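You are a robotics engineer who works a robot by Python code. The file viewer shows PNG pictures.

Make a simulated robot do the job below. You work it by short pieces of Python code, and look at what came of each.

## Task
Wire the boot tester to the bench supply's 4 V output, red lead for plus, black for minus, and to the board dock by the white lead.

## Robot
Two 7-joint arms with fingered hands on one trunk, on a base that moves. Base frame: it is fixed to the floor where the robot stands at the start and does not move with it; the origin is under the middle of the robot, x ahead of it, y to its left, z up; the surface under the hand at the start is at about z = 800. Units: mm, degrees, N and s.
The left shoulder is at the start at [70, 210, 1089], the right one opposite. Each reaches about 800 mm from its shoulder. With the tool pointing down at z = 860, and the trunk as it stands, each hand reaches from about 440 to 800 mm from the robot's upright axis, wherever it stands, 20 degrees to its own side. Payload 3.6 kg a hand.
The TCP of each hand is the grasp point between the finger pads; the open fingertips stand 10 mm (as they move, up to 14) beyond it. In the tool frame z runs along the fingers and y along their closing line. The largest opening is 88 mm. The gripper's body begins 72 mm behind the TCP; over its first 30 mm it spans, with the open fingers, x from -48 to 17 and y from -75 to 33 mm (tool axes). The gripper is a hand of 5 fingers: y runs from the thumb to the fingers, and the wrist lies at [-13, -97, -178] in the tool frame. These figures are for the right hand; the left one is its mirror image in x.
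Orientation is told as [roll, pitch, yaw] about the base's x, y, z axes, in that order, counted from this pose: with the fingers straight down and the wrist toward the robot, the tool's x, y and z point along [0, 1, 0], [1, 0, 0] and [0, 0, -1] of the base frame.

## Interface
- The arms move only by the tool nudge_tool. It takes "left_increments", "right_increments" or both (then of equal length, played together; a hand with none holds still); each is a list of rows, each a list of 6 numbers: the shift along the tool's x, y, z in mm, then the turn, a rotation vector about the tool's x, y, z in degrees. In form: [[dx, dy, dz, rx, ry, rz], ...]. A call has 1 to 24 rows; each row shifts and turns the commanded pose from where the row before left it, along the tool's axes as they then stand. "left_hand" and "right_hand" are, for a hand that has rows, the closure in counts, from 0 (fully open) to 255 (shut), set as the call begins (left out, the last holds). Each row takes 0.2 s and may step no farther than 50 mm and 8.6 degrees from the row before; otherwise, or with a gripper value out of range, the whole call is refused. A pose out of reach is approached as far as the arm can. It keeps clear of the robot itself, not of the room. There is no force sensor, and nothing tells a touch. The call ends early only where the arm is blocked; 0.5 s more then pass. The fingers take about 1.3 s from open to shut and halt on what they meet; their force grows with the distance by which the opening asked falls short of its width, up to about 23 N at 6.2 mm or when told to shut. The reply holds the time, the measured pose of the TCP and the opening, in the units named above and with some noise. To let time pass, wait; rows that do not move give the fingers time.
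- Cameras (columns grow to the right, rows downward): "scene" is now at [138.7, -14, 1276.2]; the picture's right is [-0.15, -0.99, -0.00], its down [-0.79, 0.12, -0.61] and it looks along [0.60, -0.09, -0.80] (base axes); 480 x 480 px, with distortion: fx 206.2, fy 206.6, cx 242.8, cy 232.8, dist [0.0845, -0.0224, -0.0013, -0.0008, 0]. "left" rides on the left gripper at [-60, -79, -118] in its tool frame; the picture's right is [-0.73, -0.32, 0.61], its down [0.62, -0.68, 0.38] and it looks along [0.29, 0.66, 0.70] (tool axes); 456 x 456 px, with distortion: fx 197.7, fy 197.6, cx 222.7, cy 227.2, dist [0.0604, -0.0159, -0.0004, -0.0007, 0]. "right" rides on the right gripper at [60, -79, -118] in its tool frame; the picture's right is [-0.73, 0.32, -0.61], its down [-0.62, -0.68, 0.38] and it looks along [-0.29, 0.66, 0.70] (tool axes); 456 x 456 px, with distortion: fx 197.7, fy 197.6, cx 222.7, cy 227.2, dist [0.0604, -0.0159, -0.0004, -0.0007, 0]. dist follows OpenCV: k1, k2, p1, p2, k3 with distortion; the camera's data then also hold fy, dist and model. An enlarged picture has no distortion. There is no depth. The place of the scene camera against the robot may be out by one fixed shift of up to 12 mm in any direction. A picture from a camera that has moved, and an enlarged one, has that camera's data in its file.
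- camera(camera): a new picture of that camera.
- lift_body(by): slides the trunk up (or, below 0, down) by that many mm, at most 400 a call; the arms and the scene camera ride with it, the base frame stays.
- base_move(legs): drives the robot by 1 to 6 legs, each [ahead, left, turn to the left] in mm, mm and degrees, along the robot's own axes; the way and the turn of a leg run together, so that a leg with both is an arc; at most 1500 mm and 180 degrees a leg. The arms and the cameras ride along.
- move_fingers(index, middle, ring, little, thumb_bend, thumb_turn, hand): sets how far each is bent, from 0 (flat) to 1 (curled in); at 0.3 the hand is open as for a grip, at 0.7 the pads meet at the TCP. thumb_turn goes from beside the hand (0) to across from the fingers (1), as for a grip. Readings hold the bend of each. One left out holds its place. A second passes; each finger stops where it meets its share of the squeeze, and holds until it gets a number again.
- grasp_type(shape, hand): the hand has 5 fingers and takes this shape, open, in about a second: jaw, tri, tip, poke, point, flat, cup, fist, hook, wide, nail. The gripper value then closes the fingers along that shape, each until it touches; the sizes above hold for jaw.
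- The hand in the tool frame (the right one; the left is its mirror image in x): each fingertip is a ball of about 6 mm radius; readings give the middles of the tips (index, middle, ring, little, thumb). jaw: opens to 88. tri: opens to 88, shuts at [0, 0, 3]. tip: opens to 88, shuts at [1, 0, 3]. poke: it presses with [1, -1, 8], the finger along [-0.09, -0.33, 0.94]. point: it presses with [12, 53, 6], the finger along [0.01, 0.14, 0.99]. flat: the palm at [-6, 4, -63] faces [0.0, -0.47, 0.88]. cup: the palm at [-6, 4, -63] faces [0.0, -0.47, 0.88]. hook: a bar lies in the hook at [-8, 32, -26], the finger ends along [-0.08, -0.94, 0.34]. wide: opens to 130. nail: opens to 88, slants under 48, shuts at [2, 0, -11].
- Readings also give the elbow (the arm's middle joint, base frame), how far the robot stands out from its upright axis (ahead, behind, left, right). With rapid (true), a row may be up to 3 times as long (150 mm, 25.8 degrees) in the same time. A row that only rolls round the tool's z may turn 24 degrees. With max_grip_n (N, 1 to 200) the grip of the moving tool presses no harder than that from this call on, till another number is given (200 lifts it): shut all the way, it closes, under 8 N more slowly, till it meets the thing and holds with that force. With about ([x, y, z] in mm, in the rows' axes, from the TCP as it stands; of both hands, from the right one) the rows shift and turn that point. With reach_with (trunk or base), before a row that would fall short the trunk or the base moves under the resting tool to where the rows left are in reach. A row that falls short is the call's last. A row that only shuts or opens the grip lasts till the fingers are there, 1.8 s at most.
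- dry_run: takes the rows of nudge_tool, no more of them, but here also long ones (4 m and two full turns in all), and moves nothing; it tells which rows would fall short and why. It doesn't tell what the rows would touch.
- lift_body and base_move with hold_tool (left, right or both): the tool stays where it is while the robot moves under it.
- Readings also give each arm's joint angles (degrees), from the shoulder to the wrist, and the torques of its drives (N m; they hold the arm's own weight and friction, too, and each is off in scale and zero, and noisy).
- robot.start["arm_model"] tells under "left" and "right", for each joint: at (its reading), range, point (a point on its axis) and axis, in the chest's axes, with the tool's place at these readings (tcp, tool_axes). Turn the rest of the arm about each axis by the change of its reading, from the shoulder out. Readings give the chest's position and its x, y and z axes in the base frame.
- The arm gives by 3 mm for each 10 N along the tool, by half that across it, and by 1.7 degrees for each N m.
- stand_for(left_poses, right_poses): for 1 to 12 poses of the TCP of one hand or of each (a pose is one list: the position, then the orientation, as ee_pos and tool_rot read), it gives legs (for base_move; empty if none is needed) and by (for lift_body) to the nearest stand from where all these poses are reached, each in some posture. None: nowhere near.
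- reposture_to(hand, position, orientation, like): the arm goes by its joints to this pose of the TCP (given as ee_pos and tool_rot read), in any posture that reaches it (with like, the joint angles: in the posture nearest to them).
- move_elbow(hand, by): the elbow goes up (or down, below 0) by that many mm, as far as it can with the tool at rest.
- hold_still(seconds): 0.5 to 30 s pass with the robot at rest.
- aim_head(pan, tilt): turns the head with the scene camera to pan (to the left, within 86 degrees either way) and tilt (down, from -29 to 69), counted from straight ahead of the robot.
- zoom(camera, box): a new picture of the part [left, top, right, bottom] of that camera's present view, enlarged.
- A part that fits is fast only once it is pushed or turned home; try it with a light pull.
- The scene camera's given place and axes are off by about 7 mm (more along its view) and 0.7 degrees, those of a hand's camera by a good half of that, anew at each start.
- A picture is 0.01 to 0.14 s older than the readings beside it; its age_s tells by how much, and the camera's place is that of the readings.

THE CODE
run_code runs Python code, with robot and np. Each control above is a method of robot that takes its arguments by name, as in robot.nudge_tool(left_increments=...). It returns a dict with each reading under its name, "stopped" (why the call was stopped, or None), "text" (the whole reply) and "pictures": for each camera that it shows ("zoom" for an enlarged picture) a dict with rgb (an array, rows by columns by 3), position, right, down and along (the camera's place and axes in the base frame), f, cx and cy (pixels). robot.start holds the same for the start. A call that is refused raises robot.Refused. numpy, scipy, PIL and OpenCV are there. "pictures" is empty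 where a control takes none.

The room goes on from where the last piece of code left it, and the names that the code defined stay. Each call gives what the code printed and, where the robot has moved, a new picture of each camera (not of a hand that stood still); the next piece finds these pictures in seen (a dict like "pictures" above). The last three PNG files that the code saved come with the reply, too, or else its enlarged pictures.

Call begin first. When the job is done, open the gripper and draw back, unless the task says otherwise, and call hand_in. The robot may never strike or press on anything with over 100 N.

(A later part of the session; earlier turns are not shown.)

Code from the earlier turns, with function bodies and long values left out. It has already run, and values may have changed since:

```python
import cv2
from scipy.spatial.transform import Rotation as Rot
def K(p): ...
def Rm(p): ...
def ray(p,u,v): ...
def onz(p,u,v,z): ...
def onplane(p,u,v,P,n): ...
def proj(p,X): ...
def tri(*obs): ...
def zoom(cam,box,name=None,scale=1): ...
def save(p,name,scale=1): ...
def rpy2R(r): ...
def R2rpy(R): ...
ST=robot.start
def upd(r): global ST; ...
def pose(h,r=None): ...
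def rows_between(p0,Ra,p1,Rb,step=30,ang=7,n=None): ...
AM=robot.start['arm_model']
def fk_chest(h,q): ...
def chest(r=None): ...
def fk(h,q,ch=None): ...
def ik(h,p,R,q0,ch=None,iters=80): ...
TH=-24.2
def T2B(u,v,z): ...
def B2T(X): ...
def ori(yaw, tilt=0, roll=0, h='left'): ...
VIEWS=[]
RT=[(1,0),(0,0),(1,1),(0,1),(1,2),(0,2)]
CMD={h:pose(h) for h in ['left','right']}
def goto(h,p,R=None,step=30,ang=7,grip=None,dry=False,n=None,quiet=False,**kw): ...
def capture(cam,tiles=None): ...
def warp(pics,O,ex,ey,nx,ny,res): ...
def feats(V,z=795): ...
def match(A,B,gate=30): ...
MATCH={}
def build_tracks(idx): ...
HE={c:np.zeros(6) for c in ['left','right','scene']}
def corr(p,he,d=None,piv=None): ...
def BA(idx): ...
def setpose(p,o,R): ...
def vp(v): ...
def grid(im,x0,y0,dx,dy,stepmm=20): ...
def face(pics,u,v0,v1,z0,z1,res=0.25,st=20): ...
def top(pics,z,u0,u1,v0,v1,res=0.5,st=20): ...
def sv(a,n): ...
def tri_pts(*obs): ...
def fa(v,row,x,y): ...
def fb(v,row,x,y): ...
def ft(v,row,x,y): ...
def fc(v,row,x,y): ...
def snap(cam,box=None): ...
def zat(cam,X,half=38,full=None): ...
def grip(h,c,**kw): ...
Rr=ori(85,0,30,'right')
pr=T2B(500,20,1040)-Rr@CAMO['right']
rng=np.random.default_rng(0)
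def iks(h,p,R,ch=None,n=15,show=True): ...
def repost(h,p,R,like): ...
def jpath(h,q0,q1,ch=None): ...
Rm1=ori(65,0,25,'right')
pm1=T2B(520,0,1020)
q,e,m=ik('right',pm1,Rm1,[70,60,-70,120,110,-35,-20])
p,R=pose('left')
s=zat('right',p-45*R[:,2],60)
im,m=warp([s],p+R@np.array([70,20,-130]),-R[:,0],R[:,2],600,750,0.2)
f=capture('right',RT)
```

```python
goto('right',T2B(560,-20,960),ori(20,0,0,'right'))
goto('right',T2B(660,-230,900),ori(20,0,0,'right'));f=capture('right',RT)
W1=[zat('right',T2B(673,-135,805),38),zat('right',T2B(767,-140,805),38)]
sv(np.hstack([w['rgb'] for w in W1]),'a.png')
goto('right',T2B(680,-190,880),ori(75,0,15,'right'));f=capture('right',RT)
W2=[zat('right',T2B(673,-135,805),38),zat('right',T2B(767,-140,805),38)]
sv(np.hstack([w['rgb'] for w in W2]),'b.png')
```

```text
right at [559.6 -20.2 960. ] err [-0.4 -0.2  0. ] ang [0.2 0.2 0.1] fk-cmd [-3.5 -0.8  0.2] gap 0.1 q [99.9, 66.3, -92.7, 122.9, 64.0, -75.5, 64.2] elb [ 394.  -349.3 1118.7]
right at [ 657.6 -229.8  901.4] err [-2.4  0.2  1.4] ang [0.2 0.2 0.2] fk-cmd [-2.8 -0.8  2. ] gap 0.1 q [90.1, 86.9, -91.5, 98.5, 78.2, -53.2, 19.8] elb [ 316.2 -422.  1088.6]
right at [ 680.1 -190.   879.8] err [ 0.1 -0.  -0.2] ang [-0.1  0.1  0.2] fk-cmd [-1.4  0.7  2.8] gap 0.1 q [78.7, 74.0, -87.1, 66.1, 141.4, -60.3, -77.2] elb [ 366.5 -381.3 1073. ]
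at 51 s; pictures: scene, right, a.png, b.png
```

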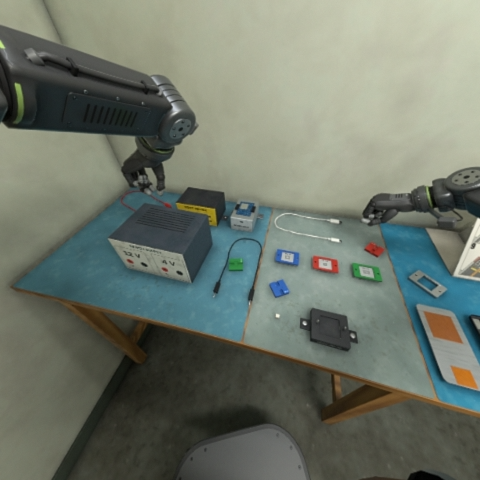

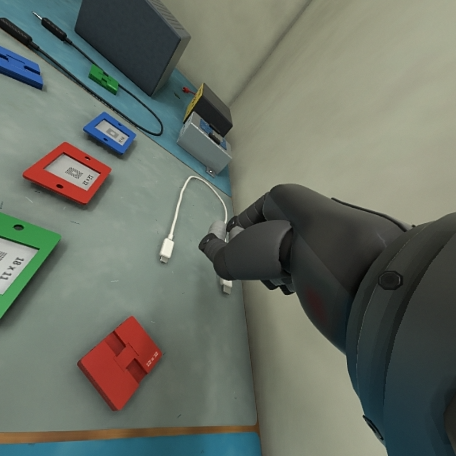

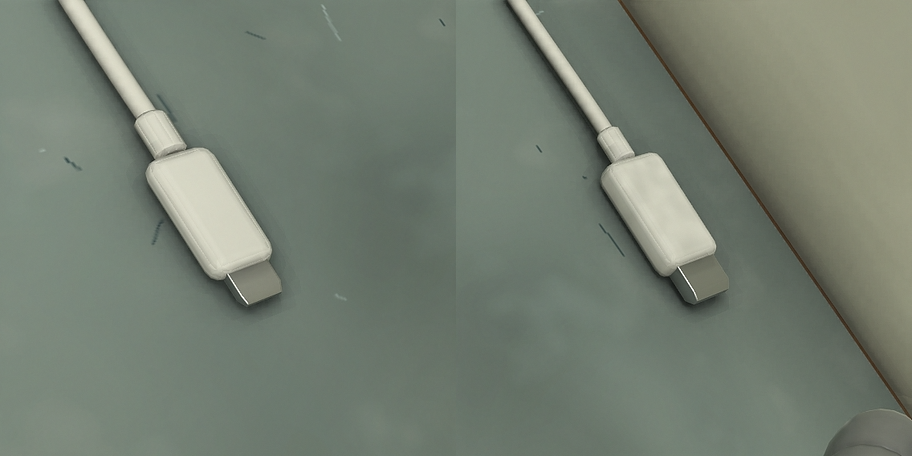

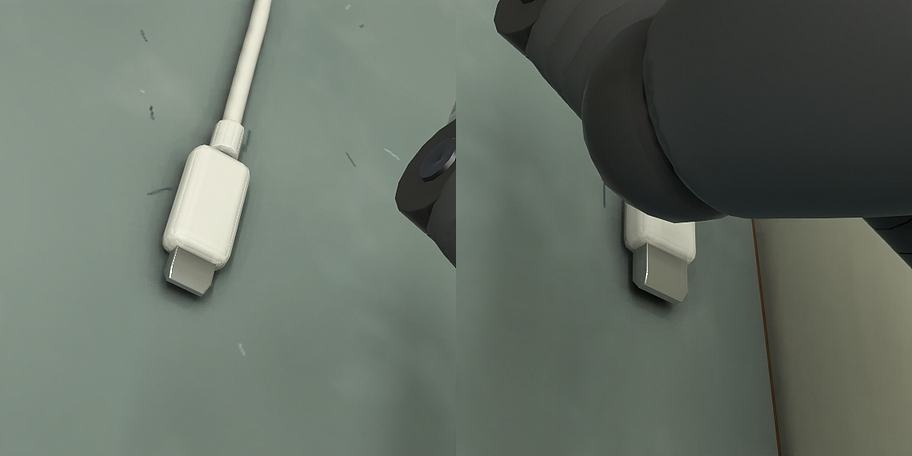

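```python
for V in VIEWS:
    if 'de' not in V: feats(V,798)
for i in range(len(VIEWS)):
    for j in range(i):
        if (j,i) not in MATCH:
            ms=match(VIEWS[j],VIEWS[i]); MATCH[j,i]=ms
for k in MATCH:
    if len(MATCH[k])>60: MATCH[k]=MATCH[k][rng.choice(len(MATCH[k]),60,replace=False)]
print([sum(len(m) for k,m in MATCH.items() if i in k) for i in range(len(VIEWS))])
oldHE={k:v.copy() for k,v in HE.items()}
X=BA(list(range(len(VIEWS))))
m=(np.abs(X[:,2]-799.5)<2.5);Xt=B2T(X[m]);A=np.c_[np.ones(m.sum()),(Xt[:,:2]-[550,200])/100];c=np.linalg.lstsq(A,Xt[:,2],rcond=None)[0];print('plane',np.round(c,2).tolist(),np.std(A@c-Xt[:,2]))
```

```text
[379, 461, 551, 281, 256, 114, 98, 278, 394, 302, 264, 306, 209, 439, 389, 205, 264, 126, 146]
left [ 4.14 -1.7   5.    0.23 -0.1  -0.5 ] [0.8  0.93 1.34 0.07 0.07 0.08]
right [ 3.32  0.01 -2.64  0.01  0.27 -0.09] [1.35 0.85 1.02 0.09 0.07 0.08]
scene [ 7.29 -4.03 10.16 -0.56 -0.09 -0.45] [1.31 1.68 1.63 0.13 0.14 0.14]
[[ 0.08  0.7   0.18 -0.03 -0.12  0.01]
 [ 0.37  0.51 -0.07 -0.1   0.08 -0.02]
 [ 0.12 -0.05 -0.02  0.01 -0.01 -0.01]
 [-0.14  0.76  0.34  0.    0.01 -0.08]
 [-0.09 -0.71 -0.79 -0.03  0.06 -0.05]
 [-1.07 -0.16  0.36 -0.07 -0.01 -0.08]
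 [-0.1  -0.48  0.11 -0.    0.13  0.14]
 [-0.11 -1.15  0.53  0.05  0.04  0.05]
 [ 0.41 -0.15 -0.26  0.02 -0.05  0.  ]
 [ 0.09 -1.54 -0.75 -0.01  0.17  0.41]
 [ 0.27 -0.54 -0.33  0.06 -0.12 -0.31]
 [-0.5   1.66 -0.1   0.14 -0.05 -0.08]
 [-0.49  0.61 -0.39  0.04  0.04 -0.03]
 [-0.23  0.08  0.29 -0.19  0.05 -0.05]
 [-0.77 -0.14  0.65 -0.05 -0.08  0.03]
 [ 1.53  1.39 -0.84 -0.07  0.02 -0.02]
 [ 0.18  0.56 -0.15  0.26 -0.17  0.37]
 [-0.27  0.31  0.29  0.13 -0.04  0.05]
 [ 0.7  -1.67  0.96  0.05  0.09 -0.36]]
1507 med err px 0.11221573201536571
plane [798.41, 0.14, -0.05] 0.8901267689697007
at 51 s; pictures: none, as the robot has not moved
```

```python
def Rt(yaw,pitch=0,roll=0):
    # plug frame: x along pin; yaw from table u
    return Rot.from_euler('ZYX',[yaw+TH,pitch,roll],degrees=True).as_matrix()
def drawbox(im,p,O,R,x0,x1,w,h,col=(255,0,255),s=1):
    C=np.array([[x,y*w/2,z*h/2] for x in (x0,x1) for y in (-1,1) for z in (-1,1)])@R.T+O
    uv=(proj(p,C)+0.5)*s-0.5
    for a,b in [(0,1),(1,3),(3,2),(2,0),(4,5),(5,7),(7,6),(6,4),(0,4),(1,5),(2,6),(3,7)]:
        cv2.line(im,tuple(np.round(uv[a]*16).astype(int)),tuple(np.round(uv[b]*16).astype(int)),col,1,cv2.LINE_AA,4)
def big(p,s): return cv2.resize(p['rgb'],None,fx=s,fy=s,interpolation=cv2.INTER_CUBIC)
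w1=[setpose(w,*VIEWS[17]['ba']) for w in W1];w2=[setpose(w,*VIEWS[18]['ba']) for w in W2]
print(B2T(tri((w1[0],227,273),(w2[0],179,246))[0]),B2T(tri((w1[0],268,261),(w2[0],214,263))[0]),B2T(tri((w1[0],248,304),(w2[0],170,279))[0]),B2T(tri((w1[0],282,291),(w2[0],202,295))[0]))
print(B2T(tri((w1[1],678-456,266),(w2[1],648-456,244))[0]),B2T(tri((w1[1],715-456,254),(w2[1],687-456,261))[0]),B2T(tri((w1[1],697-456,302),(w2[1],645-456,288))[0]),B2T(tri((w1[1],730-456,288),(w2[1],682-456,303))[0]))
sv(np.vstack([top([w1[0]],805,655,690,-165,-100,0.08,5),top([w2[0]],805,655,690,-165,-100,0.08,5)]),'a.png')
sv(np.vstack([top([w1[1]],806,745,780,-165,-100,0.08,5),top([w2[1]],806,745,780,-165,-100,0.08,5)]),'b.png')
```

```text
[ 668.1 -143.   802. ] [ 675.1 -144.6  803.6] [ 668.3 -149.8  801. ] [ 675.1 -150.4  801.1]
[ 758.9 -148.5  803.7] [ 768.9 -150.1  805.8] [ 759.1 -157.9  801.7] [ 769.2 -158.7  802.9]
at 51 s; pictures: a.png, b.png
```

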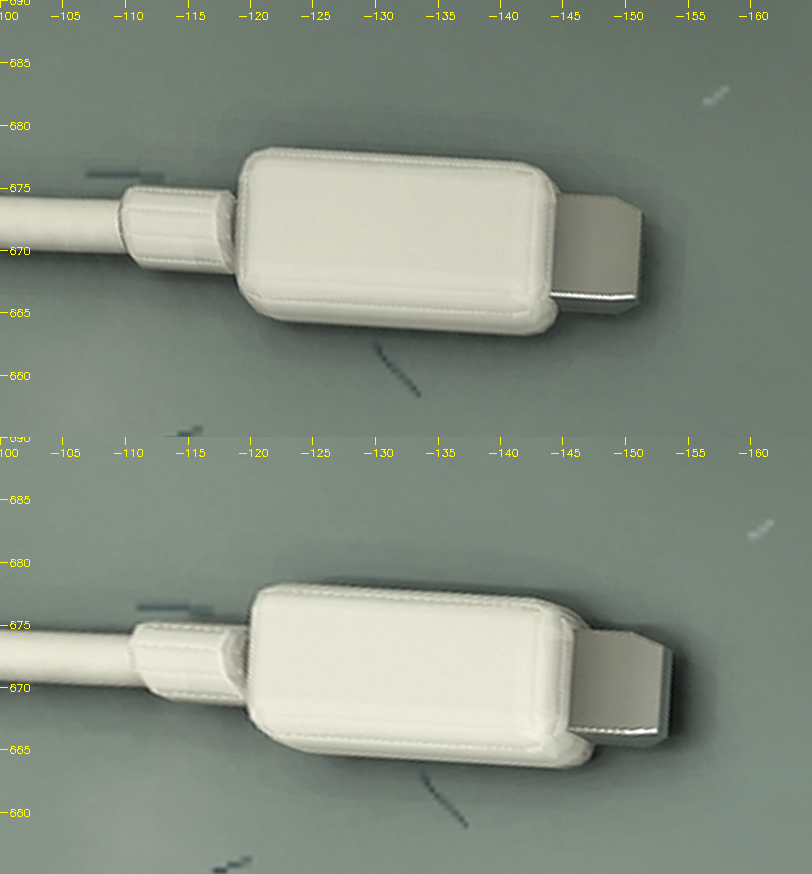

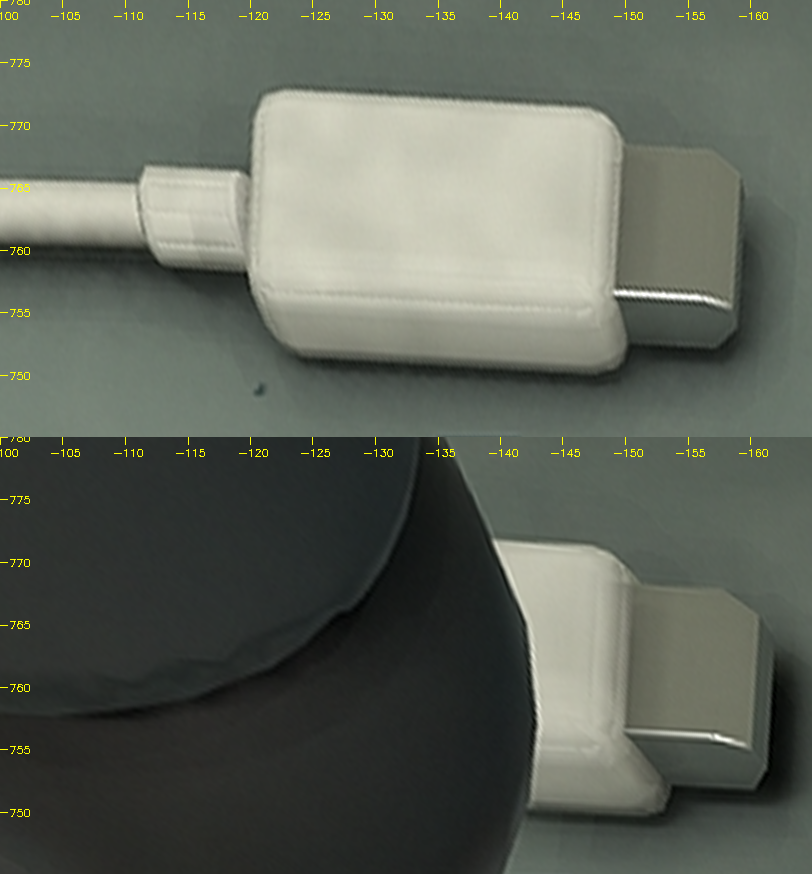

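```python
goto('right',T2B(520,-200,1020),ori(50,0,10,'right'))
upd(robot.aim_head(pan=-24,tilt=62))
s=snap('scene');save(s,'a.png',1.6)
def stand(u,v,hd,z=1089):
    return T2B(u,v,z),Rot.from_euler('z',hd+TH,degrees=True).as_matrix()
tasks=dict(tr=((615,374,841),ori(90)),trh=((615,374,960),ori(90,-8)),tu=((615,285,841),ori(90)),dk=((625,172,841),ori(90)),sb=((385,278,841),ori(88,8)),sr=((385,320,841),ori(88,8)),
 pr=((712,480,803),ori(-22)),pb=((420,181,803),ori(-90)),pb2=((420,88,803),ori(-90)),pw=((671,-131,803),ori(0)))
def best(h,p,R,ch,seeds):
    b=(None,-1)
    for q0 in seeds:
        q,e,m=ik(h,p,R,q0,ch,iters=50)
        if e<0.5 and m>b[1]:b=(q,m)
    return b
seedsL=[[120,15,-125,90,90,-70,110],[100,50,-100,100,80,-50,20],[70,60,-70,100,60,-50,-30]]
for st in [(100,100,0,1150),(100,100,25,1150),(100,50,25,1200),(120,30,25,1150),(120,0,10,1150),(120,-50,10,1200)]:
    ch=stand(*st);print(st,{k:int(best('left',T2B(*p),R,ch,seedsL)[1]) for k,(p,R) in tasks.items()})
```

```text
right at [ 519.9 -200.2 1020.6] err [-0.1 -0.2  0.6] ang [0.3 0.  0. ] fk-cmd [-2.1 -0.9  1.4] gap 0.1 q [93.8, 106.7, -73.9, 121.9, 107.7, -60.8, -10.2] elb [ 216.4 -463.1 1089.3]
(100, 100, 0, 1150) {'tr': 0, 'trh': -1, 'tu': 1, 'dk': -1, 'sb': -1, 'sr': -1, 'pr': 49, 'pb': 16, 'pb2': 21, 'pw': -1}
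(100, 100, 25, 1150) {'tr': 0, 'trh': -1, 'tu': -1, 'dk': -1, 'sb': -1, 'sr': -1, 'pr': -1, 'pb': 33, 'pb2': 30, 'pw': -1}
(100, 50, 25, 1200) {'tr': 1, 'trh': -1, 'tu': -1, 'dk': -1, 'sb': -1, 'sr': -1, 'pr': -1, 'pb': 33, 'pb2': 36, 'pw': -1}
(120, 30, 25, 1150) {'tr': 2, 'trh': -1, 'tu': 0, 'dk': -1, 'sb': -1, 'sr': -1, 'pr': -1, 'pb': 31, 'pb2': 32, 'pw': -1}
(120, 0, 10, 1150) {'tr': 1, 'trh': -1, 'tu': 2, 'dk': 1, 'sb': -1, 'sr': -1, 'pr': 27, 'pb': 20, 'pb2': 19, 'pw': 1}
(120, -50, 10, 1200) {'tr': 3, 'trh': -1, 'tu': 2, 'dk': 1, 'sb': -1, 'sr': -1, 'pr': -1, 'pb': 29, 'pb2': 26, 'pw': 9}
at 55 s; pictures: scene, right, a.png
```

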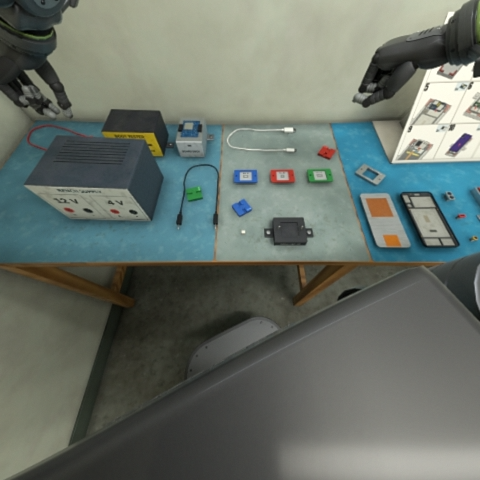

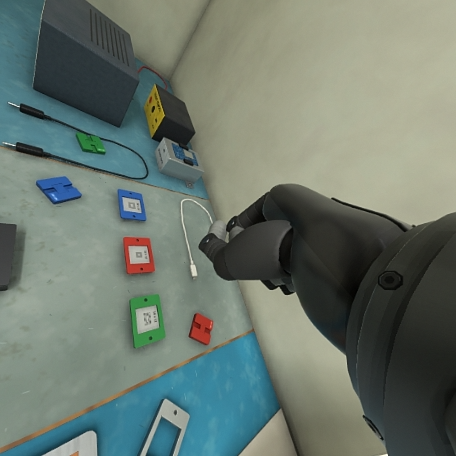

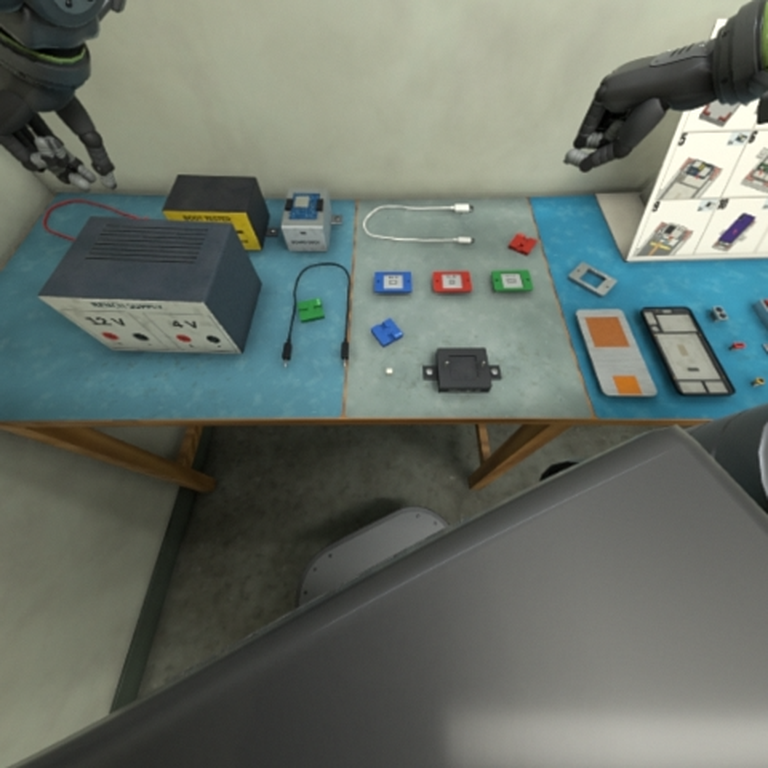

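```python
for nm,uv in dict(rleg=(470,489),lleg=(216,487),basefl=(300,575),basefr=(420,507),basef=(360,530),baser=(447,524)).items(): print(nm,B2T(onz(s,uv[0]/1.6,uv[1]/1.6,0)),B2T(onz(s,uv[0]/1.6,uv[1]/1.6,250)))
print('table edge',B2T(onz(s,345/1.6,418/1.6,799)),B2T(onz(s,100/1.6,422/1.6,799)))
def rotm(a,t):
    a=a/np.linalg.norm(a);Kx=np.array([[0,-a[2],a[1]],[a[2],0,-a[0]],[-a[1],a[0],0]]);t=np.asarray(t)[...,None,None]
    return np.eye(3)+np.sin(t)*Kx+(1-np.cos(t))*Kx@Kx
def dec3(ax,R):
    # R = rot(a1,t1) rot(a2,t2) rot(a3,t3) ; returns two solutions (N,3)
    a1,a2,a3=[a/np.linalg.norm(a) for a in ax];w=R@a3
    A=a1@a3-(a1@a2)*(a2@a3);B=a1@np.cross(a2,a3);C=w@a1-(a1@a2)*(a2@a3)
    ph=np.arctan2(B,A);dl=np.arccos(np.clip(C/np.hypot(A,B),-1,1));out=[]
    for sg in(1,-1):
        t2=ph+sg*dl;v=rotm(a2,t2)@a3
        vp_=v-np.outer(v@a1,a1);wp=w-np.outer(w@a1,a1);t1=np.arctan2(np.cross(vp_,wp)@a1,(vp_*wp).sum(1))
        R3=np.swapaxes(rotm(a1,t1)@rotm(a2,t2),1,2)@R;b=np.cross(a3,a2);b/=np.linalg.norm(b);rb=R3@b
        out.append(np.c_[t1,t2,np.arctan2(np.cross(b,rb)@a3,rb@b)])
    return out
def manifold(h,p,R,ch=None,N=72):
    c,C=ch or chest();p=C.T@(np.array(p)-c);R=C.T@R;m=AM[h];ax=np.array(m['axis']);pt=np.array(m['point']);at=np.array(m['at']);rg=np.array(m['range'])
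    S=pt[1];W0=pt[5];E0=pt[3];Rt0=np.array(m['tool_axes']).T;D=R@Rt0.T;W=p+D@(W0-np.array(m['tcp']))
    t4=np.radians(np.linspace(*rg[3],300)-at[3]);Ws=E0+rotm(ax[3],t4)@(W0-E0);dist=np.linalg.norm(Ws-S,axis=1);L=np.linalg.norm(W-S)
    k=np.argmax(dist)
    if L>dist.max() or L<dist[-1]:return None
    t=np.interp(L,dist[k:][::-1],t4[k:][::-1]);R4=rotm(ax[3],t);w1=E0+R4@(W0-E0)-S;w2=W-S
    cr=np.cross(w1,w2);Ra=rotm(cr,np.arctan2(np.linalg.norm(cr),w1@w2));Rs=rotm(w2,np.linspace(0,2*np.pi,N,endpoint=False))@Ra
    Rw=np.swapaxes(Rs@R4,1,2)@D;Q=[];El=[]
    for a in dec3(ax[:3],Rs):
        for b in dec3(ax[4:],Rw):
            q=np.degrees(np.c_[a,np.full(N,t),b])+at;mid=rg.mean(1);Q.append((q-mid+180)%360-180+mid);El.append((S+Rs@(E0-S))@C.T+c)
    Q=np.vstack(Q);El=np.vstack(El);M=np.minimum(Q-rg[:,0],rg[:,1]-Q).min(1);o=np.argsort(-M)
    return Q[o],M[o],B2T(El[o])
def marg(h,p,R,ch=None):
    r=manifold(h,p,R,ch)
    return -99 if r is None else int(r[1][0])
Q,M,El=manifold('left',*CMD['left']);print(Q[:3],M[:3],fk('left',Q[0])[0],CMD['left'][0])
res=[]
for u in (60,110,150):
  for v in (-100,-50,0,50,100,150):
    for hd in (0,20,40,60):
      for z in (1100,1170,1240,1310,1380):
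        ch=stand(u,v,hd,z);d={k:marg('left',T2B(*tasks[k][0]),tasks[k][1],ch) for k in ['tr','trh','tu','dk','sb','sr']};res.append(((u,v,hd,z),d))
for key in (['tr','trh','tu'],['dk'],['sb','sr'],['tr','trh','tu','dk','sb','sr']):
    res.sort(key=lambda a:-min(a[1][k] for k in key));print(key)
    for a in res[:5]:print(a)
```

```text
rleg [ 332.1 -276.6    0. ] [ 291.9 -218.8  250. ]
lleg [349.6 627.5   0. ] [305.9 504.7 250. ]
basefl [ 80.9 296.6   0. ] [ 90.9 239.9 250. ]
basefr [272.8 -94.7   0. ] [244.5 -73.3 250. ]
basef [203.2 112.2   0. ] [188.8  92.3 250. ]
baser [ 220.1 -183.7    0. ] [ 202.3 -144.4  250. ]
table edge [301.2  76.1 799. ] [300.2 411.4 799. ]
[[ 129.8   -2.4 -145.2   66.6  115.9  -77.7  106.7]
 [ 129.8   -2.4 -145.2   66.6  -64.1   77.6  -73.3]
 [ 128.2   -0.2 -141.    66.6  -68.4   80.2  -72.2]] [1.8 1.8 0.8] [ 617.8  106.  1010. ] [ 617.8  106.1 1010. ]
['tr', 'trh', 'tu']
((110, -100, 0, 1380), {'tr': 25, 'trh': 17, 'tu': 19, 'dk': 13, 'sb': 16, 'sr': 18})
((60, -100, 0, 1310), {'tr': 23, 'trh': 18, 'tu': 15, 'dk': 10, 'sb': 8, 'sr': 10})
((150, -100, 0, 1380), {'tr': 22, 'trh': 14, 'tu': 17, 'dk': 12, 'sb': 17, 'sr': 20})
((110, -100, 0, 1310), {'tr': 18, 'trh': 14, 'tu': 13, 'dk': 9, 'sb': 9, 'sr': 11})
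((60, -50, 0, 1310), {'tr': 17, 'trh': 12, 'tu': 13, 'dk': 8, 'sb': 5, 'sr': 8})
['dk']
((110, -100, 0, 1380), {'tr': 25, 'trh': 17, 'tu': 19, 'dk': 13, 'sb': 16, 'sr': 18})
((150, -100, 0, 1380), {'tr': 22, 'trh': 14, 'tu': 17, 'dk': 12, 'sb': 17, 'sr': 20})
((150, -100, 20, 1380), {'tr': -99, 'trh': 12, 'tu': 18, 'dk': 12, 'sb': 17, 'sr': 19})
((110, -50, 0, 1380), {'tr': 21, 'trh': 10, 'tu': 15, 'dk': 11, 'sb': 13, 'sr': 15})
((60, -100, 0, 1310), {'tr': 23, 'trh': 18, 'tu': 15, 'dk': 10, 'sb': 8, 'sr': 10})
['sb', 'sr']
((150, -100, 0, 1380), {'tr': 22, 'trh': 14, 'tu': 17, 'dk': 12, 'sb': 17, 'sr': 20})
((150, -100, 20, 1380), {'tr': -99, 'trh': 12, 'tu': 18, 'dk': 12, 'sb': 17, 'sr': 19})
((110, -100, 0, 1380), {'tr': 25, 'trh': 17, 'tu': 19, 'dk': 13, 'sb': 16, 'sr': 18})
((110, -100, 20, 1380), {'tr': -99, 'trh': 13, 'tu': -99, 'dk': -99, 'sb': 16, 'sr': 18})
((150, -100, 40, 1380), {'tr': -99, 'trh': -99, 'tu': -99, 'dk': -99, 'sb': 16, 'sr': 19})
['tr', 'trh', 'tu', 'dk', 'sb', 'sr']
((110, -100, 0, 1380), {'tr': 25, 'trh': 17, 'tu': 19, 'dk': 13, 'sb': 16, 'sr': 18})
((150, -100, 0, 1380), {'tr': 22, 'trh': 14, 'tu': 17, 'dk': 12, 'sb': 17, 'sr': 20})
((110, -50, 0, 1380), {'tr': 21, 'trh': 10, 'tu': 15, 'dk': 11, 'sb': 13, 'sr': 15})
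((110, -100, 0, 1310), {'tr': 18, 'trh': 14, 'tu': 13, 'dk': 9, 'sb': 9, 'sr': 11})
((60, -100, 0, 1310), {'tr': 23, 'trh': 18, 'tu': 15, 'dk': 10, 'sb': 8, 'sr': 10})
at 55 s; pictures: none, as the robot has not moved
```

```python
def resync():
    for h in CMD: CMD[h]=pose(h)
r=upd(robot.lift_body(by=210));print(r['text'])
ims=[]
for pan in (-80,-40,80):
    upd(robot.aim_head(pan=pan,tilt=55));ims.append(snap('scene'))
sv(np.hstack([i['rgb'] for i in ims]),'a.png')
upd(robot.aim_head(pan=-10,tilt=58));resync()
```

```text
time_s: 58.2
left_ee_pos: [616.3, 105.1, 1221.9]
left_tool_rot: [0.1, -0.3, 60.6]
left_finger_gap: 11.9
left_shape: tri
left_bend: [0.64, 0.64, 0.95, 0.96, 0.64, 1.0]
left_fingertips: [[-7.4, 11.7, 2.9], [6.9, 11.4, 4.1], [21.4, -5.8, -47.7], [30.9, -7.2, -51.2], [-0.4, -12.7, 2.1]]
left_joint angles: [128.6, 0.4, -139.8, 67.8, 110.4, -81.0, 108.5]
left_joint torques: [16.69, 2.11, 2.78, -4.28, -0.29, -0.08, 0.0]
left_elbow: [322.9, 196.0, 1468.5]
right_ee_pos: [393.3, -396.6, 1229.9]
right_tool_rot: [0.2, -10.1, 25.8]
right_finger_gap: 0.1
right_shape: fist
right_bend: [1.0, 1.0, 1.0, 1.0, 0.87, 0.85]
right_fingertips: [[3.8, -5.0, -48.8], [-7.2, -5.6, -48.3], [-21.2, -7.7, -53.2], [-32.0, -9.0, -56.3], [17.0, 14.4, -17.0]]
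right_joint angles: [94.4, 106.6, -74.3, 121.9, 107.6, -61.0, -10.1]
right_joint torques: [2.91, -1.12, 8.2, -0.85, 0.29, 0.47, 0.14]
right_elbow: [7.4, -510.7, 1296.2]
trunk travel left (down, up): [-831.0, 109.0]
robot x, y, heading: [-0.7, 0.6, 0.1]
stands out: [650.0, 267.0, 273.0, 575.0]
chest position: [3.5, -1.6, 1293.9]
chest axes: [[1.0, 0.0, -0.0024], [0.0, 1.0, 0.0018], [0.0024, -0.0018, 1.0]]
head pan, tilt: [-24.1, 62.0]
at 66 s; pictures: scene, right, left, a.png
```

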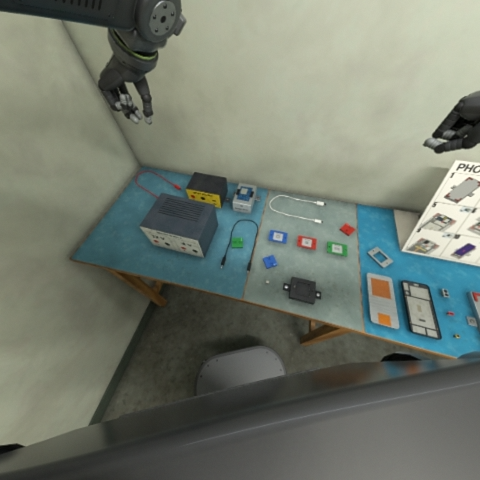

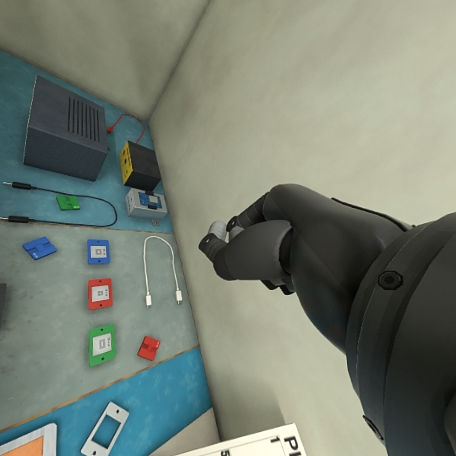

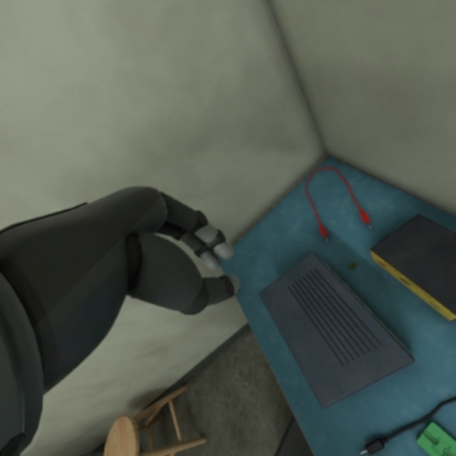

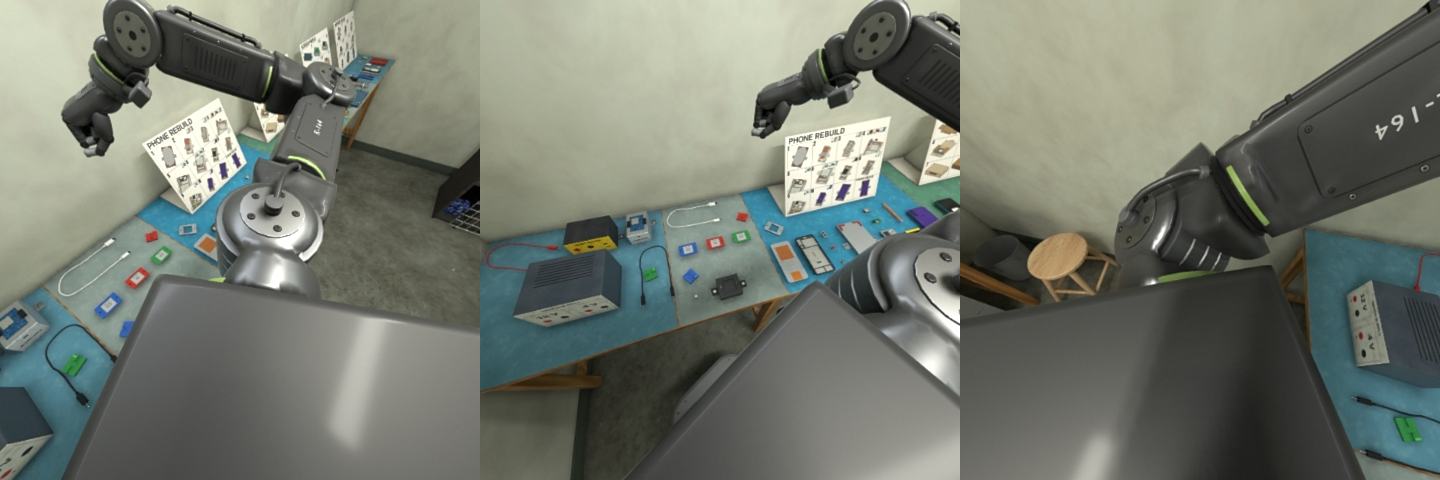

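```python
s=snap('scene');z=snap('scene',[280,290,440,450]);save(z,'a.png',1.5)
for nm,uv in dict(rleg=(301,341),black=(382,358),black2=(415,357),bf1=(205,362),bf2=(270,347),bc=(284,370),bc2=(196,385)).items(): print(nm,[B2T(onz(s,*uv,zz)) for zz in (0,150,300)])
```

```text
rleg [array([ 352. , -278.8,    0. ]), array([ 330. , -246.8,  150. ]), array([ 308. , -214.8,  300. ])]
black [array([ 386.1, -739.5,    0. ]), array([ 360.6, -660.3,  150. ]), array([ 335.1, -581.2,  300. ])]
black2 [array([ 440.9, -920.4,    0. ]), array([ 409.8, -822.8,  150. ]), array([ 378.7, -725.1,  300. ])]
bf1 [array([108.4, 263. ,   0. ]), array([111.3, 239.6, 150. ]), array([114.2, 216.2, 300. ])]
bf2 [array([273.1, -98.2,   0. ]), array([259.2, -84.7, 150. ]), array([245.2, -71.1, 300. ])]
bc [array([ 181.3, -194.8,    0. ]), array([ 176.8, -171.4,  150. ]), array([ 172.2, -148. ,  300. ])]
bc2 [array([ -2.1, 275.5,   0. ]), array([ 12.1, 250.8, 150. ]), array([ 26.3, 226.1, 300. ])]
at 66 s; pictures: a.png
```

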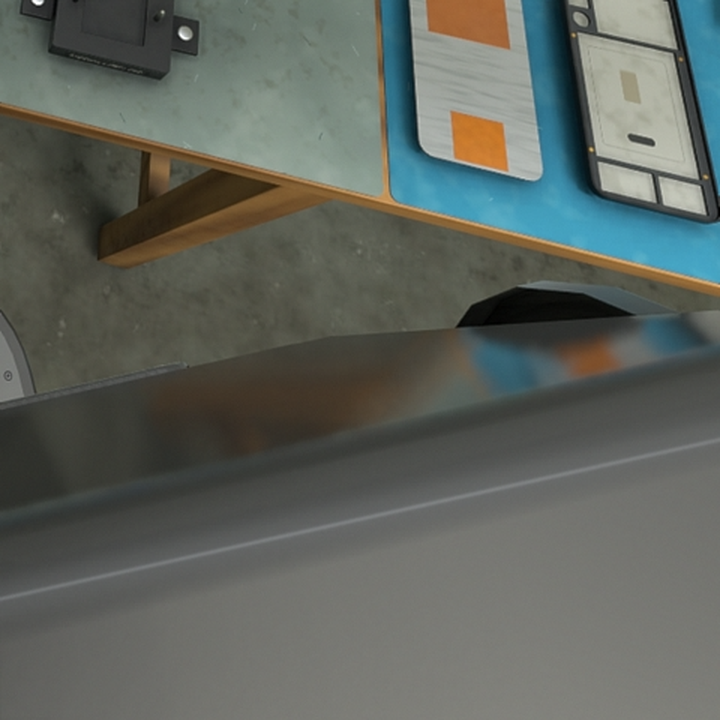

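```python
def where():
    x,y,h=ST['robot x, y, heading'];t=B2T([x,y,0]);return t[0],t[1],h-TH
def drive(u,v,hd,**kw):
    x,y,h=ST['robot x, y, heading'];d=T2B(u,v,0)-np.array([x,y,0]);d=Rot.from_euler('z',-h,degrees=True).apply(d)
    legs=[]
    if np.hypot(d[0],d[1])>3: legs.append([float(d[0]),float(d[1]),0])
    if abs(hd+TH-h)>1.5: legs.append([0,0,float(hd+TH-h)])
    r=upd(robot.base_move(legs=legs,**kw));print('base at',np.array(where()),'L',B2T(r['left_ee_pos']),'R',B2T(r['right_ee_pos']));resync();return r
drive(0,0,0)
r=drive(75,-40,0)
upd(robot.aim_head(pan=15,tilt=58))
print(r['text'])
```

```text
base at [ 0.5 -1.4 -0.2] L [ 617.2  100.8 1223. ] R [ 390.2 -398.8 1229.5]
base at [ 76.9 -36.8  -0.2] L [ 690.    62.9 1223.7] R [ 463.2 -436.  1230.6]
time_s: 69.2
left_ee_pos: [655.1, -225.5, 1223.7]
left_tool_rot: [0.0, -0.4, 36.1]
left_finger_gap: 11.9
left_shape: tri
left_bend: [0.64, 0.64, 0.95, 0.96, 0.64, 1.0]
left_fingertips: [[-7.4, 11.7, 2.9], [6.9, 11.4, 4.1], [21.4, -5.8, -47.7], [30.9, -7.2, -51.2], [-0.4, -12.7, 2.1]]
left_joint angles: [128.8, 0.5, -139.8, 67.9, 110.4, -81.1, 108.6]
left_joint torques: [15.67, 1.22, 2.9, -4.25, -0.23, -0.16, -0.05]
left_elbow: [429.4, -24.4, 1466.9]
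right_ee_pos: [243.8, -587.6, 1230.6]
right_tool_rot: [0.1, -10.3, 1.4]
right_finger_gap: 0.1
right_shape: fist
right_bend: [1.0, 1.0, 1.0, 1.0, 0.87, 0.85]
right_fingertips: [[3.8, -5.0, -48.8], [-7.2, -5.6, -48.3], [-21.2, -7.7, -53.2], [-32.0, -9.0, -56.3], [17.0, 14.4, -17.0]]
right_joint angles: [94.4, 106.6, -74.2, 121.9, 107.6, -61.1, -10.1]
right_joint torques: [1.66, -1.95, 7.5, -1.22, 0.19, 0.63, 0.1]
right_elbow: [-154.4, -536.2, 1295.6]
trunk travel left (down, up): [-830.0, 110.0]
robot x, y, heading: [55.0, -65.1, -24.4]
stands out: [647.0, 267.0, 275.0, 574.0]
chest position: [51.3, -67.1, 1293.6]
chest axes: [[0.9096, -0.4154, -0.0003], [0.4154, 0.9096, 0.0008], [0.0, -0.0008, 1.0]]
head pan, tilt: [-10.0, 58.1]
at 70 s; pictures: scene, right, left
```

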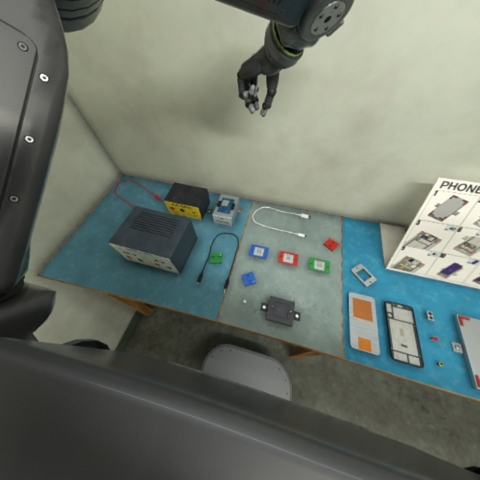

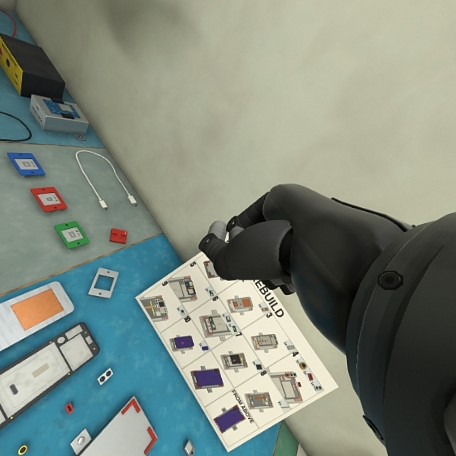

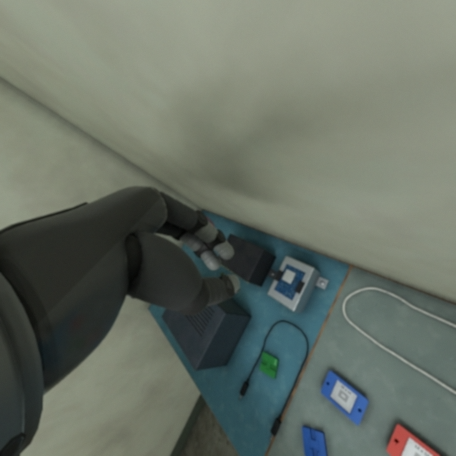

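```python
def spheres(h,gap=12,shape='tri'):
    g=gap/2;S=[]
    if shape=='fist':
        for x in(-9,7,23,38): S+=[('f',x,25,-28,8),('f',x,3,-28,8),('f',x,25,-66,10)]
        S+=[('th',-17,14,-17,7),('th',-14,-10,-25,9),('th',-8,-32,-50,11)]
    else:
        for x in(-8,7): S+=[('tip',x,g+6,3,6),('f',x,g*.9+16,-10,7),('f',x*1.1,g*.6+30,-30,8),('f',x,25,-68,10)]
        S+=[('ring',25,25,-30,7),('ring',24,3,-30,7),('lit',39,18,-40,7),('lit',36,0,-40,7),('tip',0,-g-6,2,6),('th',0,-g*.9-18,-10,8),('th',0,-g*.4-35,-42,10)]
    S+=[('thb',-3,-45,-72,16)]
    for x in(-2,15,33):
        for t in(0,.33,.66,1):S.append(('palm',x,15-65*t,-76-29*t,15))
    S+=[('flange',13,-64,-134,42),('wrist',13,-97,-178,55),('cam',-64,-89,-128,24),('cam',-35,-80,-130,12)]
    A=np.array([s[1:] for s in S],float)
    if h=='right':A[:,0]*=-1
    return [s[0] for s in S],A
BOX=dict(table=((546,0,749),(246,3000,50),0),wall=((893,0,1000),(100,3000,2000),0),lwall=((0,790,1000),(3000,100,2000),0),
 supply=((494.5,346.5,862),(74,98.5,63),-1.8),tester=((696,327,839),(48.5,68,39.5),0),dock=((692,171.6,828),(45,37,29),0),poster=((690,-640,930),(110,240,170),0))
def clear(h,p,R,gap=12,shape=None,other=None,top=3):
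    shape=shape or ('tri' if h=='left' else 'fist');nm,A=spheres(h,gap,shape);C=B2T(A[:,:3]@R.T+p);out=[]
    for k,(c,hs,yw) in BOX.items():
        q=np.abs(Rot.from_euler('z',-yw,degrees=True).apply(C-c))-hs;d=np.linalg.norm(np.maximum(q,0),axis=1)+np.minimum(q.max(1),0)-A[:,3];i=d.argmin();out.append((round(float(d[i]),1),k,nm[i]))
    if other is not None:
        o='right' if h=='left' else 'left';n2,B=spheres(o,30,'tri' if o=='left' else 'fist');D=B2T(B[:,:3]@other[1].T+other[0])
        d=np.linalg.norm(C[:,None]-D[None],axis=2)-A[:,3:4]-B[:,3];i,j=np.unravel_index(d.argmin(),d.shape);out.append((round(float(d[i,j]),1),'other '+n2[j],nm[i]))
    return sorted(out)[:top]
def pathclear(h,p1,R1,gap=12,n=25,start=None):
    p0,Ra=start or CMD[h];rv=Rot.from_matrix(Ra.T@R1).as_rotvec();o=CMD['right' if h=='left' else 'left']
    return min((clear(h,p0+(p1-p0)*t,Ra@Rot.from_rotvec(rv*t).as_matrix(),gap,other=o)[0]+(round(t,2),) for t in np.linspace(0,1,n)))
def go(h,p,R=None,need=15,gap=12,**kw):
    R=CMD[h][1] if R is None else R;p=np.array(p,float)
    c=pathclear(h,p,R,gap)
    if c[0]<need: raise Exception('clearance '+str(c))
    t=goto(h,p,R,dry=True)
    if not t.startswith('every row'): raise Exception(t[:330])
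    return goto(h,p,R,**kw)
go('left',T2B(520,180,1080),ori(30))
go('left',T2B(430,181,960),ori(-60))
for t in (0,5,10):print(clear('left',T2B(420,181,808),ori(-90,t),30))
print(marg('left',T2B(420,181,808),ori(-90)))
```

```text
left at [ 521.5  179.2 1077.8] err [ 1.5 -0.8 -2.2] ang [-0.   0.1 -0.3] fk-cmd [-0.5  1.1  0.7] gap 11.9 q [130.1, 42.3, -144.9, 134.0, 57.6, -69.5, 124.7] elb [ 346.8  364.6 1430.8]
left at [430.9 181.5 957.8] err [ 0.9  0.5 -2.2] ang [-0.4  0.   0.2] fk-cmd [-0.4  2.6 -0.8] gap 11.9 q [100.9, 79.5, -135.3, 130.2, 73.2, -25.8, -8.2] elb [ 227.4  469.4 1280.9]
[(-24.3, 'supply', 'flange'), (0.0, 'table', 'tip'), (180.9, 'dock', 'palm')]
[(-26.0, 'supply', 'flange'), (-0.6, 'table', 'tip'), (170.4, 'tester', 'wrist')]
[(-28.6, 'supply', 'flange'), (-1.2, 'table', 'tip'), (155.5, 'tester', 'wrist')]
43
at 77 s; pictures: scene, left
```

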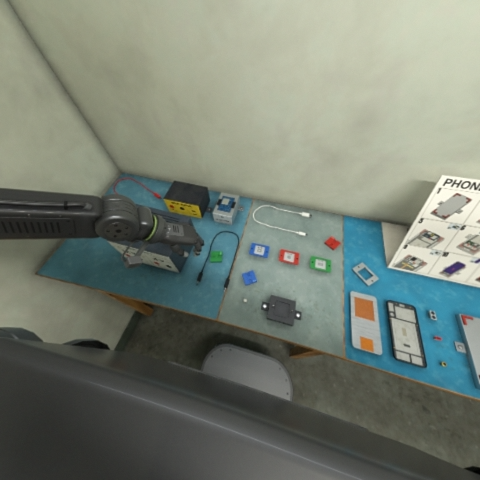

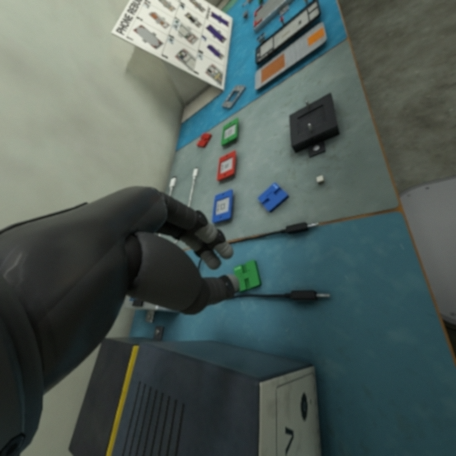

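```python
B1=zat('left',T2B(420,181,804),38)
go('left',T2B(420,181,960),ori(20))
go('left',T2B(420,181,900),ori(90),grip=170)
B2=zat('left',T2B(420,181,804),38)
sv(np.vstack([top([B1],804,385,455,160,200,0.1,5).transpose(1,0,2),top([B2],804,385,455,160,200,0.1,5).transpose(1,0,2)]).transpose(1,0,2).copy(),'a.png')
sv(np.hstack([B1['rgb'],B2['rgb']]),'b.png')
```

```text
Traceback (most recent call last):
  File "code31", line 3, in <module>
    go('left',T2B(420,181,960),ori(20))
    ~~^^^^^^^^^^^^^^^^^^^^^^^^^^^^^^^^^
  File "code30", line 35, in go
    if not t.startswith('every row'): raise Exception(t[:330])
                                      ^^^^^^^^^^^^^^^^^^^^^^^^
Exception: left hand would fall short: row 8, 9, 10, 11 (row 8: joint 4 at its end (1 is at the shoulder); short by 2.0 mm and 3.0 degrees; the last pose is in reach with the trunk moved by 50.0 mm; with reach_with the robot looks for a place from which the rows are in reach)
left fingertips at the last pose, as now bent (base frame): [[47
at 77 s; pictures: scene, 245_zoom.png
```

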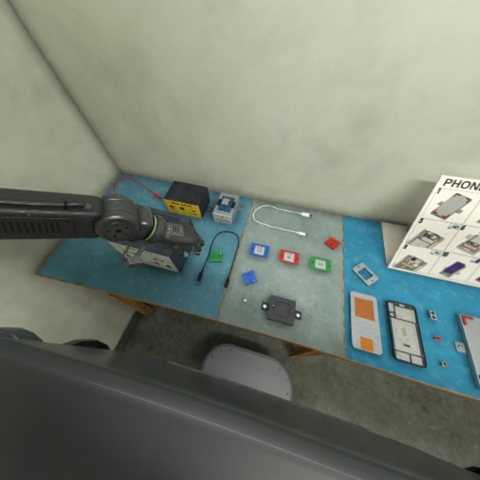

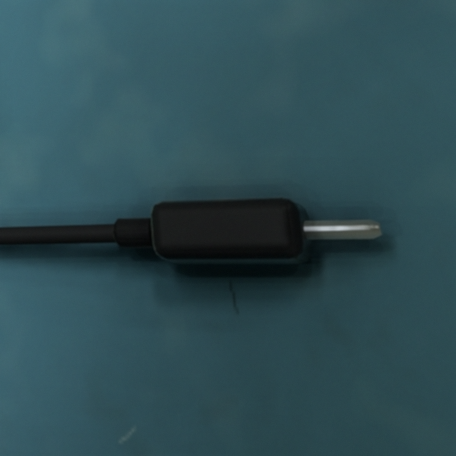

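```python
ps=[((420,181,808),ori(90)),((420,181,900),ori(90)),((380,200,860),ori(45)),((370,200,860),ori(0)),((350,220,808),ori(-90)),((350,220,808),ori(90,5)),((385,278,841),ori(88,5)),((420,88,808),ori(-90))]
for st in [(75,-40,0,1295),(75,-40,0,1395),(0,-40,0,1295),(0,-40,0,1350),(0,-120,0,1295),(0,-120,0,1350),(-40,-120,0,1295),(20,-160,0,1340)]:
    print(st,[marg('left',T2B(*p),R,stand(*st)) for p,R in ps])
```

```text
(75, -40, 0, 1295) [2, 1, 10, 10, 38, 2, 2, 42]
(75, -40, 0, 1395) [7, 2, 20, 31, 54, 10, 11, 53]
(0, -40, 0, 1295) [5, 3, 7, 19, 46, 2, 4, 45]
(0, -40, 0, 1350) [8, 4, 13, 29, 47, 5, 6, 47]
(0, -120, 0, 1295) [7, 2, 10, 24, 40, 5, 6, 43]
(0, -120, 0, 1350) [11, 6, 17, 34, 39, 10, 11, 44]
(-40, -120, 0, 1295) [9, 3, 10, 30, 35, 6, 8, 39]
(20, -160, 0, 1340) [10, 3, 18, 33, 36, 12, 13, 43]
at 77 s; pictures: none, as the robot has not moved
```

```python
upd(robot.lift_body(by=60));drive(20,-135,0)
go('left',T2B(420,181,950),ori(20))
go('left',T2B(420,181,880),ori(90),grip=170)
B2=zat('left',T2B(420,181,804),38)
sv(np.hstack([top([B1],804,385,455,160,200,0.1,5),top([B2],804,385,455,160,200,0.1,5)]),'a.png')
```

```text
base at [  17.5 -138.7   -0.5] L [ 372.2   83.5 1018. ] R [ 405.9 -537.3 1290.1]
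left at [421.9 181.5 949.8] err [ 1.9  0.5 -0.2] ang [-0.4  0.1 -0.1] fk-cmd [-0.5  2.   1.3] gap 11.9 q [69.5, 74.6, -114.0, 124.6, 13.8, -60.2, 103.6] elb [ 187.5  361.3 1292.2]
left at [421.7 181.5 880.6] err [1.7 0.5 0.6] ang [-0.2 -0.2  0. ] fk-cmd [0.9 0.9 1.7] gap 27.9 q [77.7, 43.2, -130.5, 101.0, 54.3, -80.9, 167.1] elb [ 319.5  261.7 1271.7]
at 86 s; pictures: scene, right, left, a.png
```

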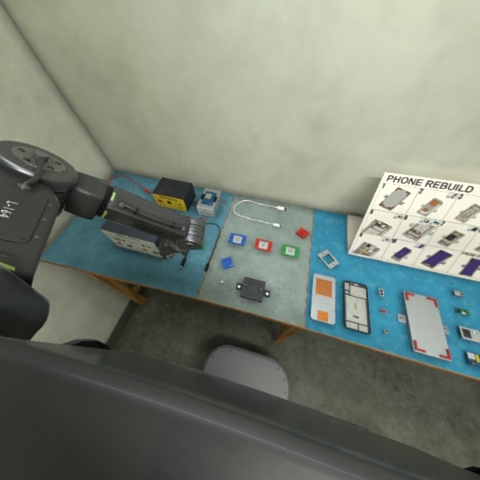

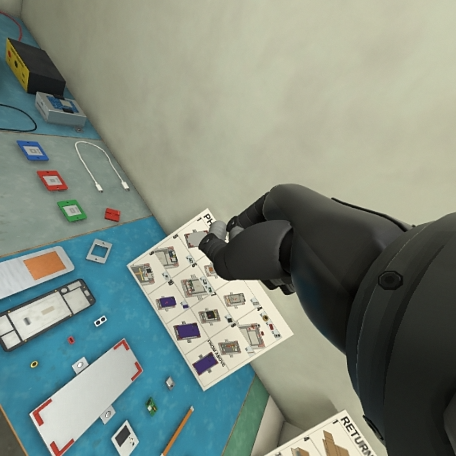

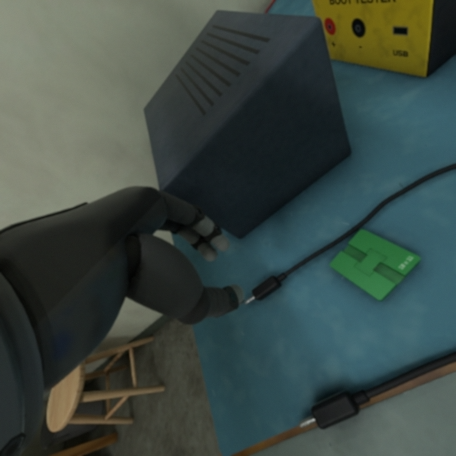

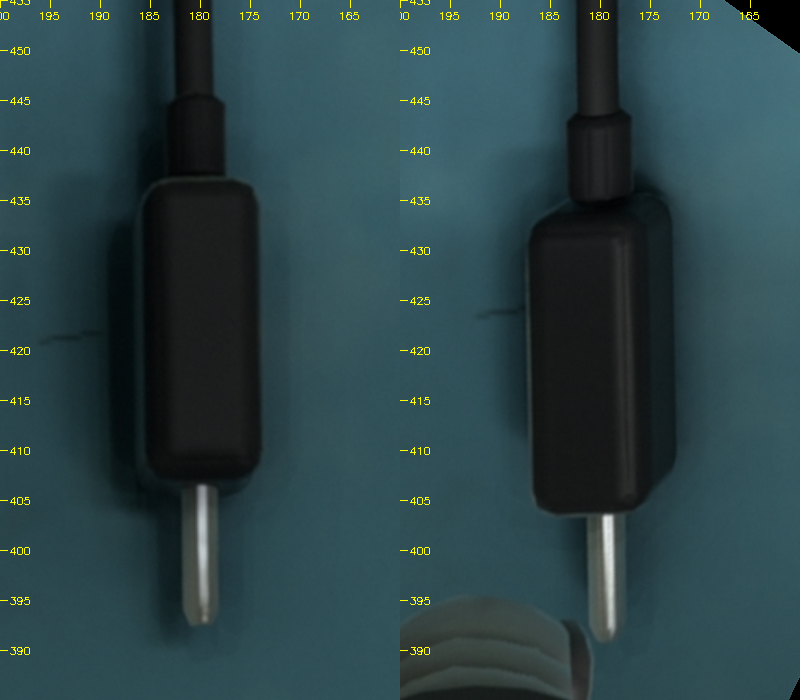

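```python
def tips_overlay(p,name=None,s=1,h='left'):
    im=big(p,s);tp,R=pose(h)
    for t in ST[h+'_fingertips']:
        X=tp+R@np.array(t);uv=(proj(p,X)[0]+.5)*s-.5;rad=6*p['f']*s/((X-p['position'])@Rm(p)[2])
        cv2.circle(im,tuple(np.round(uv).astype(int)),int(rad),(0,255,0),1,cv2.LINE_AA)
    if name:sv(im,name)
    return im
go('left',T2B(419,179.5,825),need=5,gap=28)
a=snap('left',[165,210,275,320])
go('left',T2B(419,179.5,809),need=-2,gap=28,step=8)
b=snap('left',[165,210,275,320])
sv(np.hstack([a['rgb'],tips_overlay(b)]),'a.png');print(ST['left_joint torques'],ST['left_fingertips'])
sv(top([b],804,385,455,160,200,0.1,5),'b.png')
```

```text
left at [420.2 179.1 823.7] err [ 1.2 -0.4 -1.3] ang [-0.2 -0.1 -0.1] fk-cmd [ 0.3 -0.7 -1.3] gap 27.9 q [69.4, 37.6, -130.2, 89.8, 52.6, -75.2, 167.8] elb [ 325.9  241.6 1235.4]
left at [420.9 180.7 809.7] err [1.9 1.2 0.7] ang [-0.1 -0.1 -0.1] fk-cmd [2.2 0.3 2.5] gap 28.6 q [67.2, 36.2, -129.8, 86.4, 52.2, -73.9, 167.3] elb [ 325.4  237.2 1223.5]
[10.93, 1.47, 3.04, -0.04, 0.1, 0.11, -0.08] [[-7.5, 19.9, 3.4], [6.9, 21.1, 2.9], [21.4, -5.8, -47.7], [30.9, -7.2, -51.2], [-0.2, -20.9, 1.6]]
at 88 s; pictures: scene, left, a.png, b.png
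```

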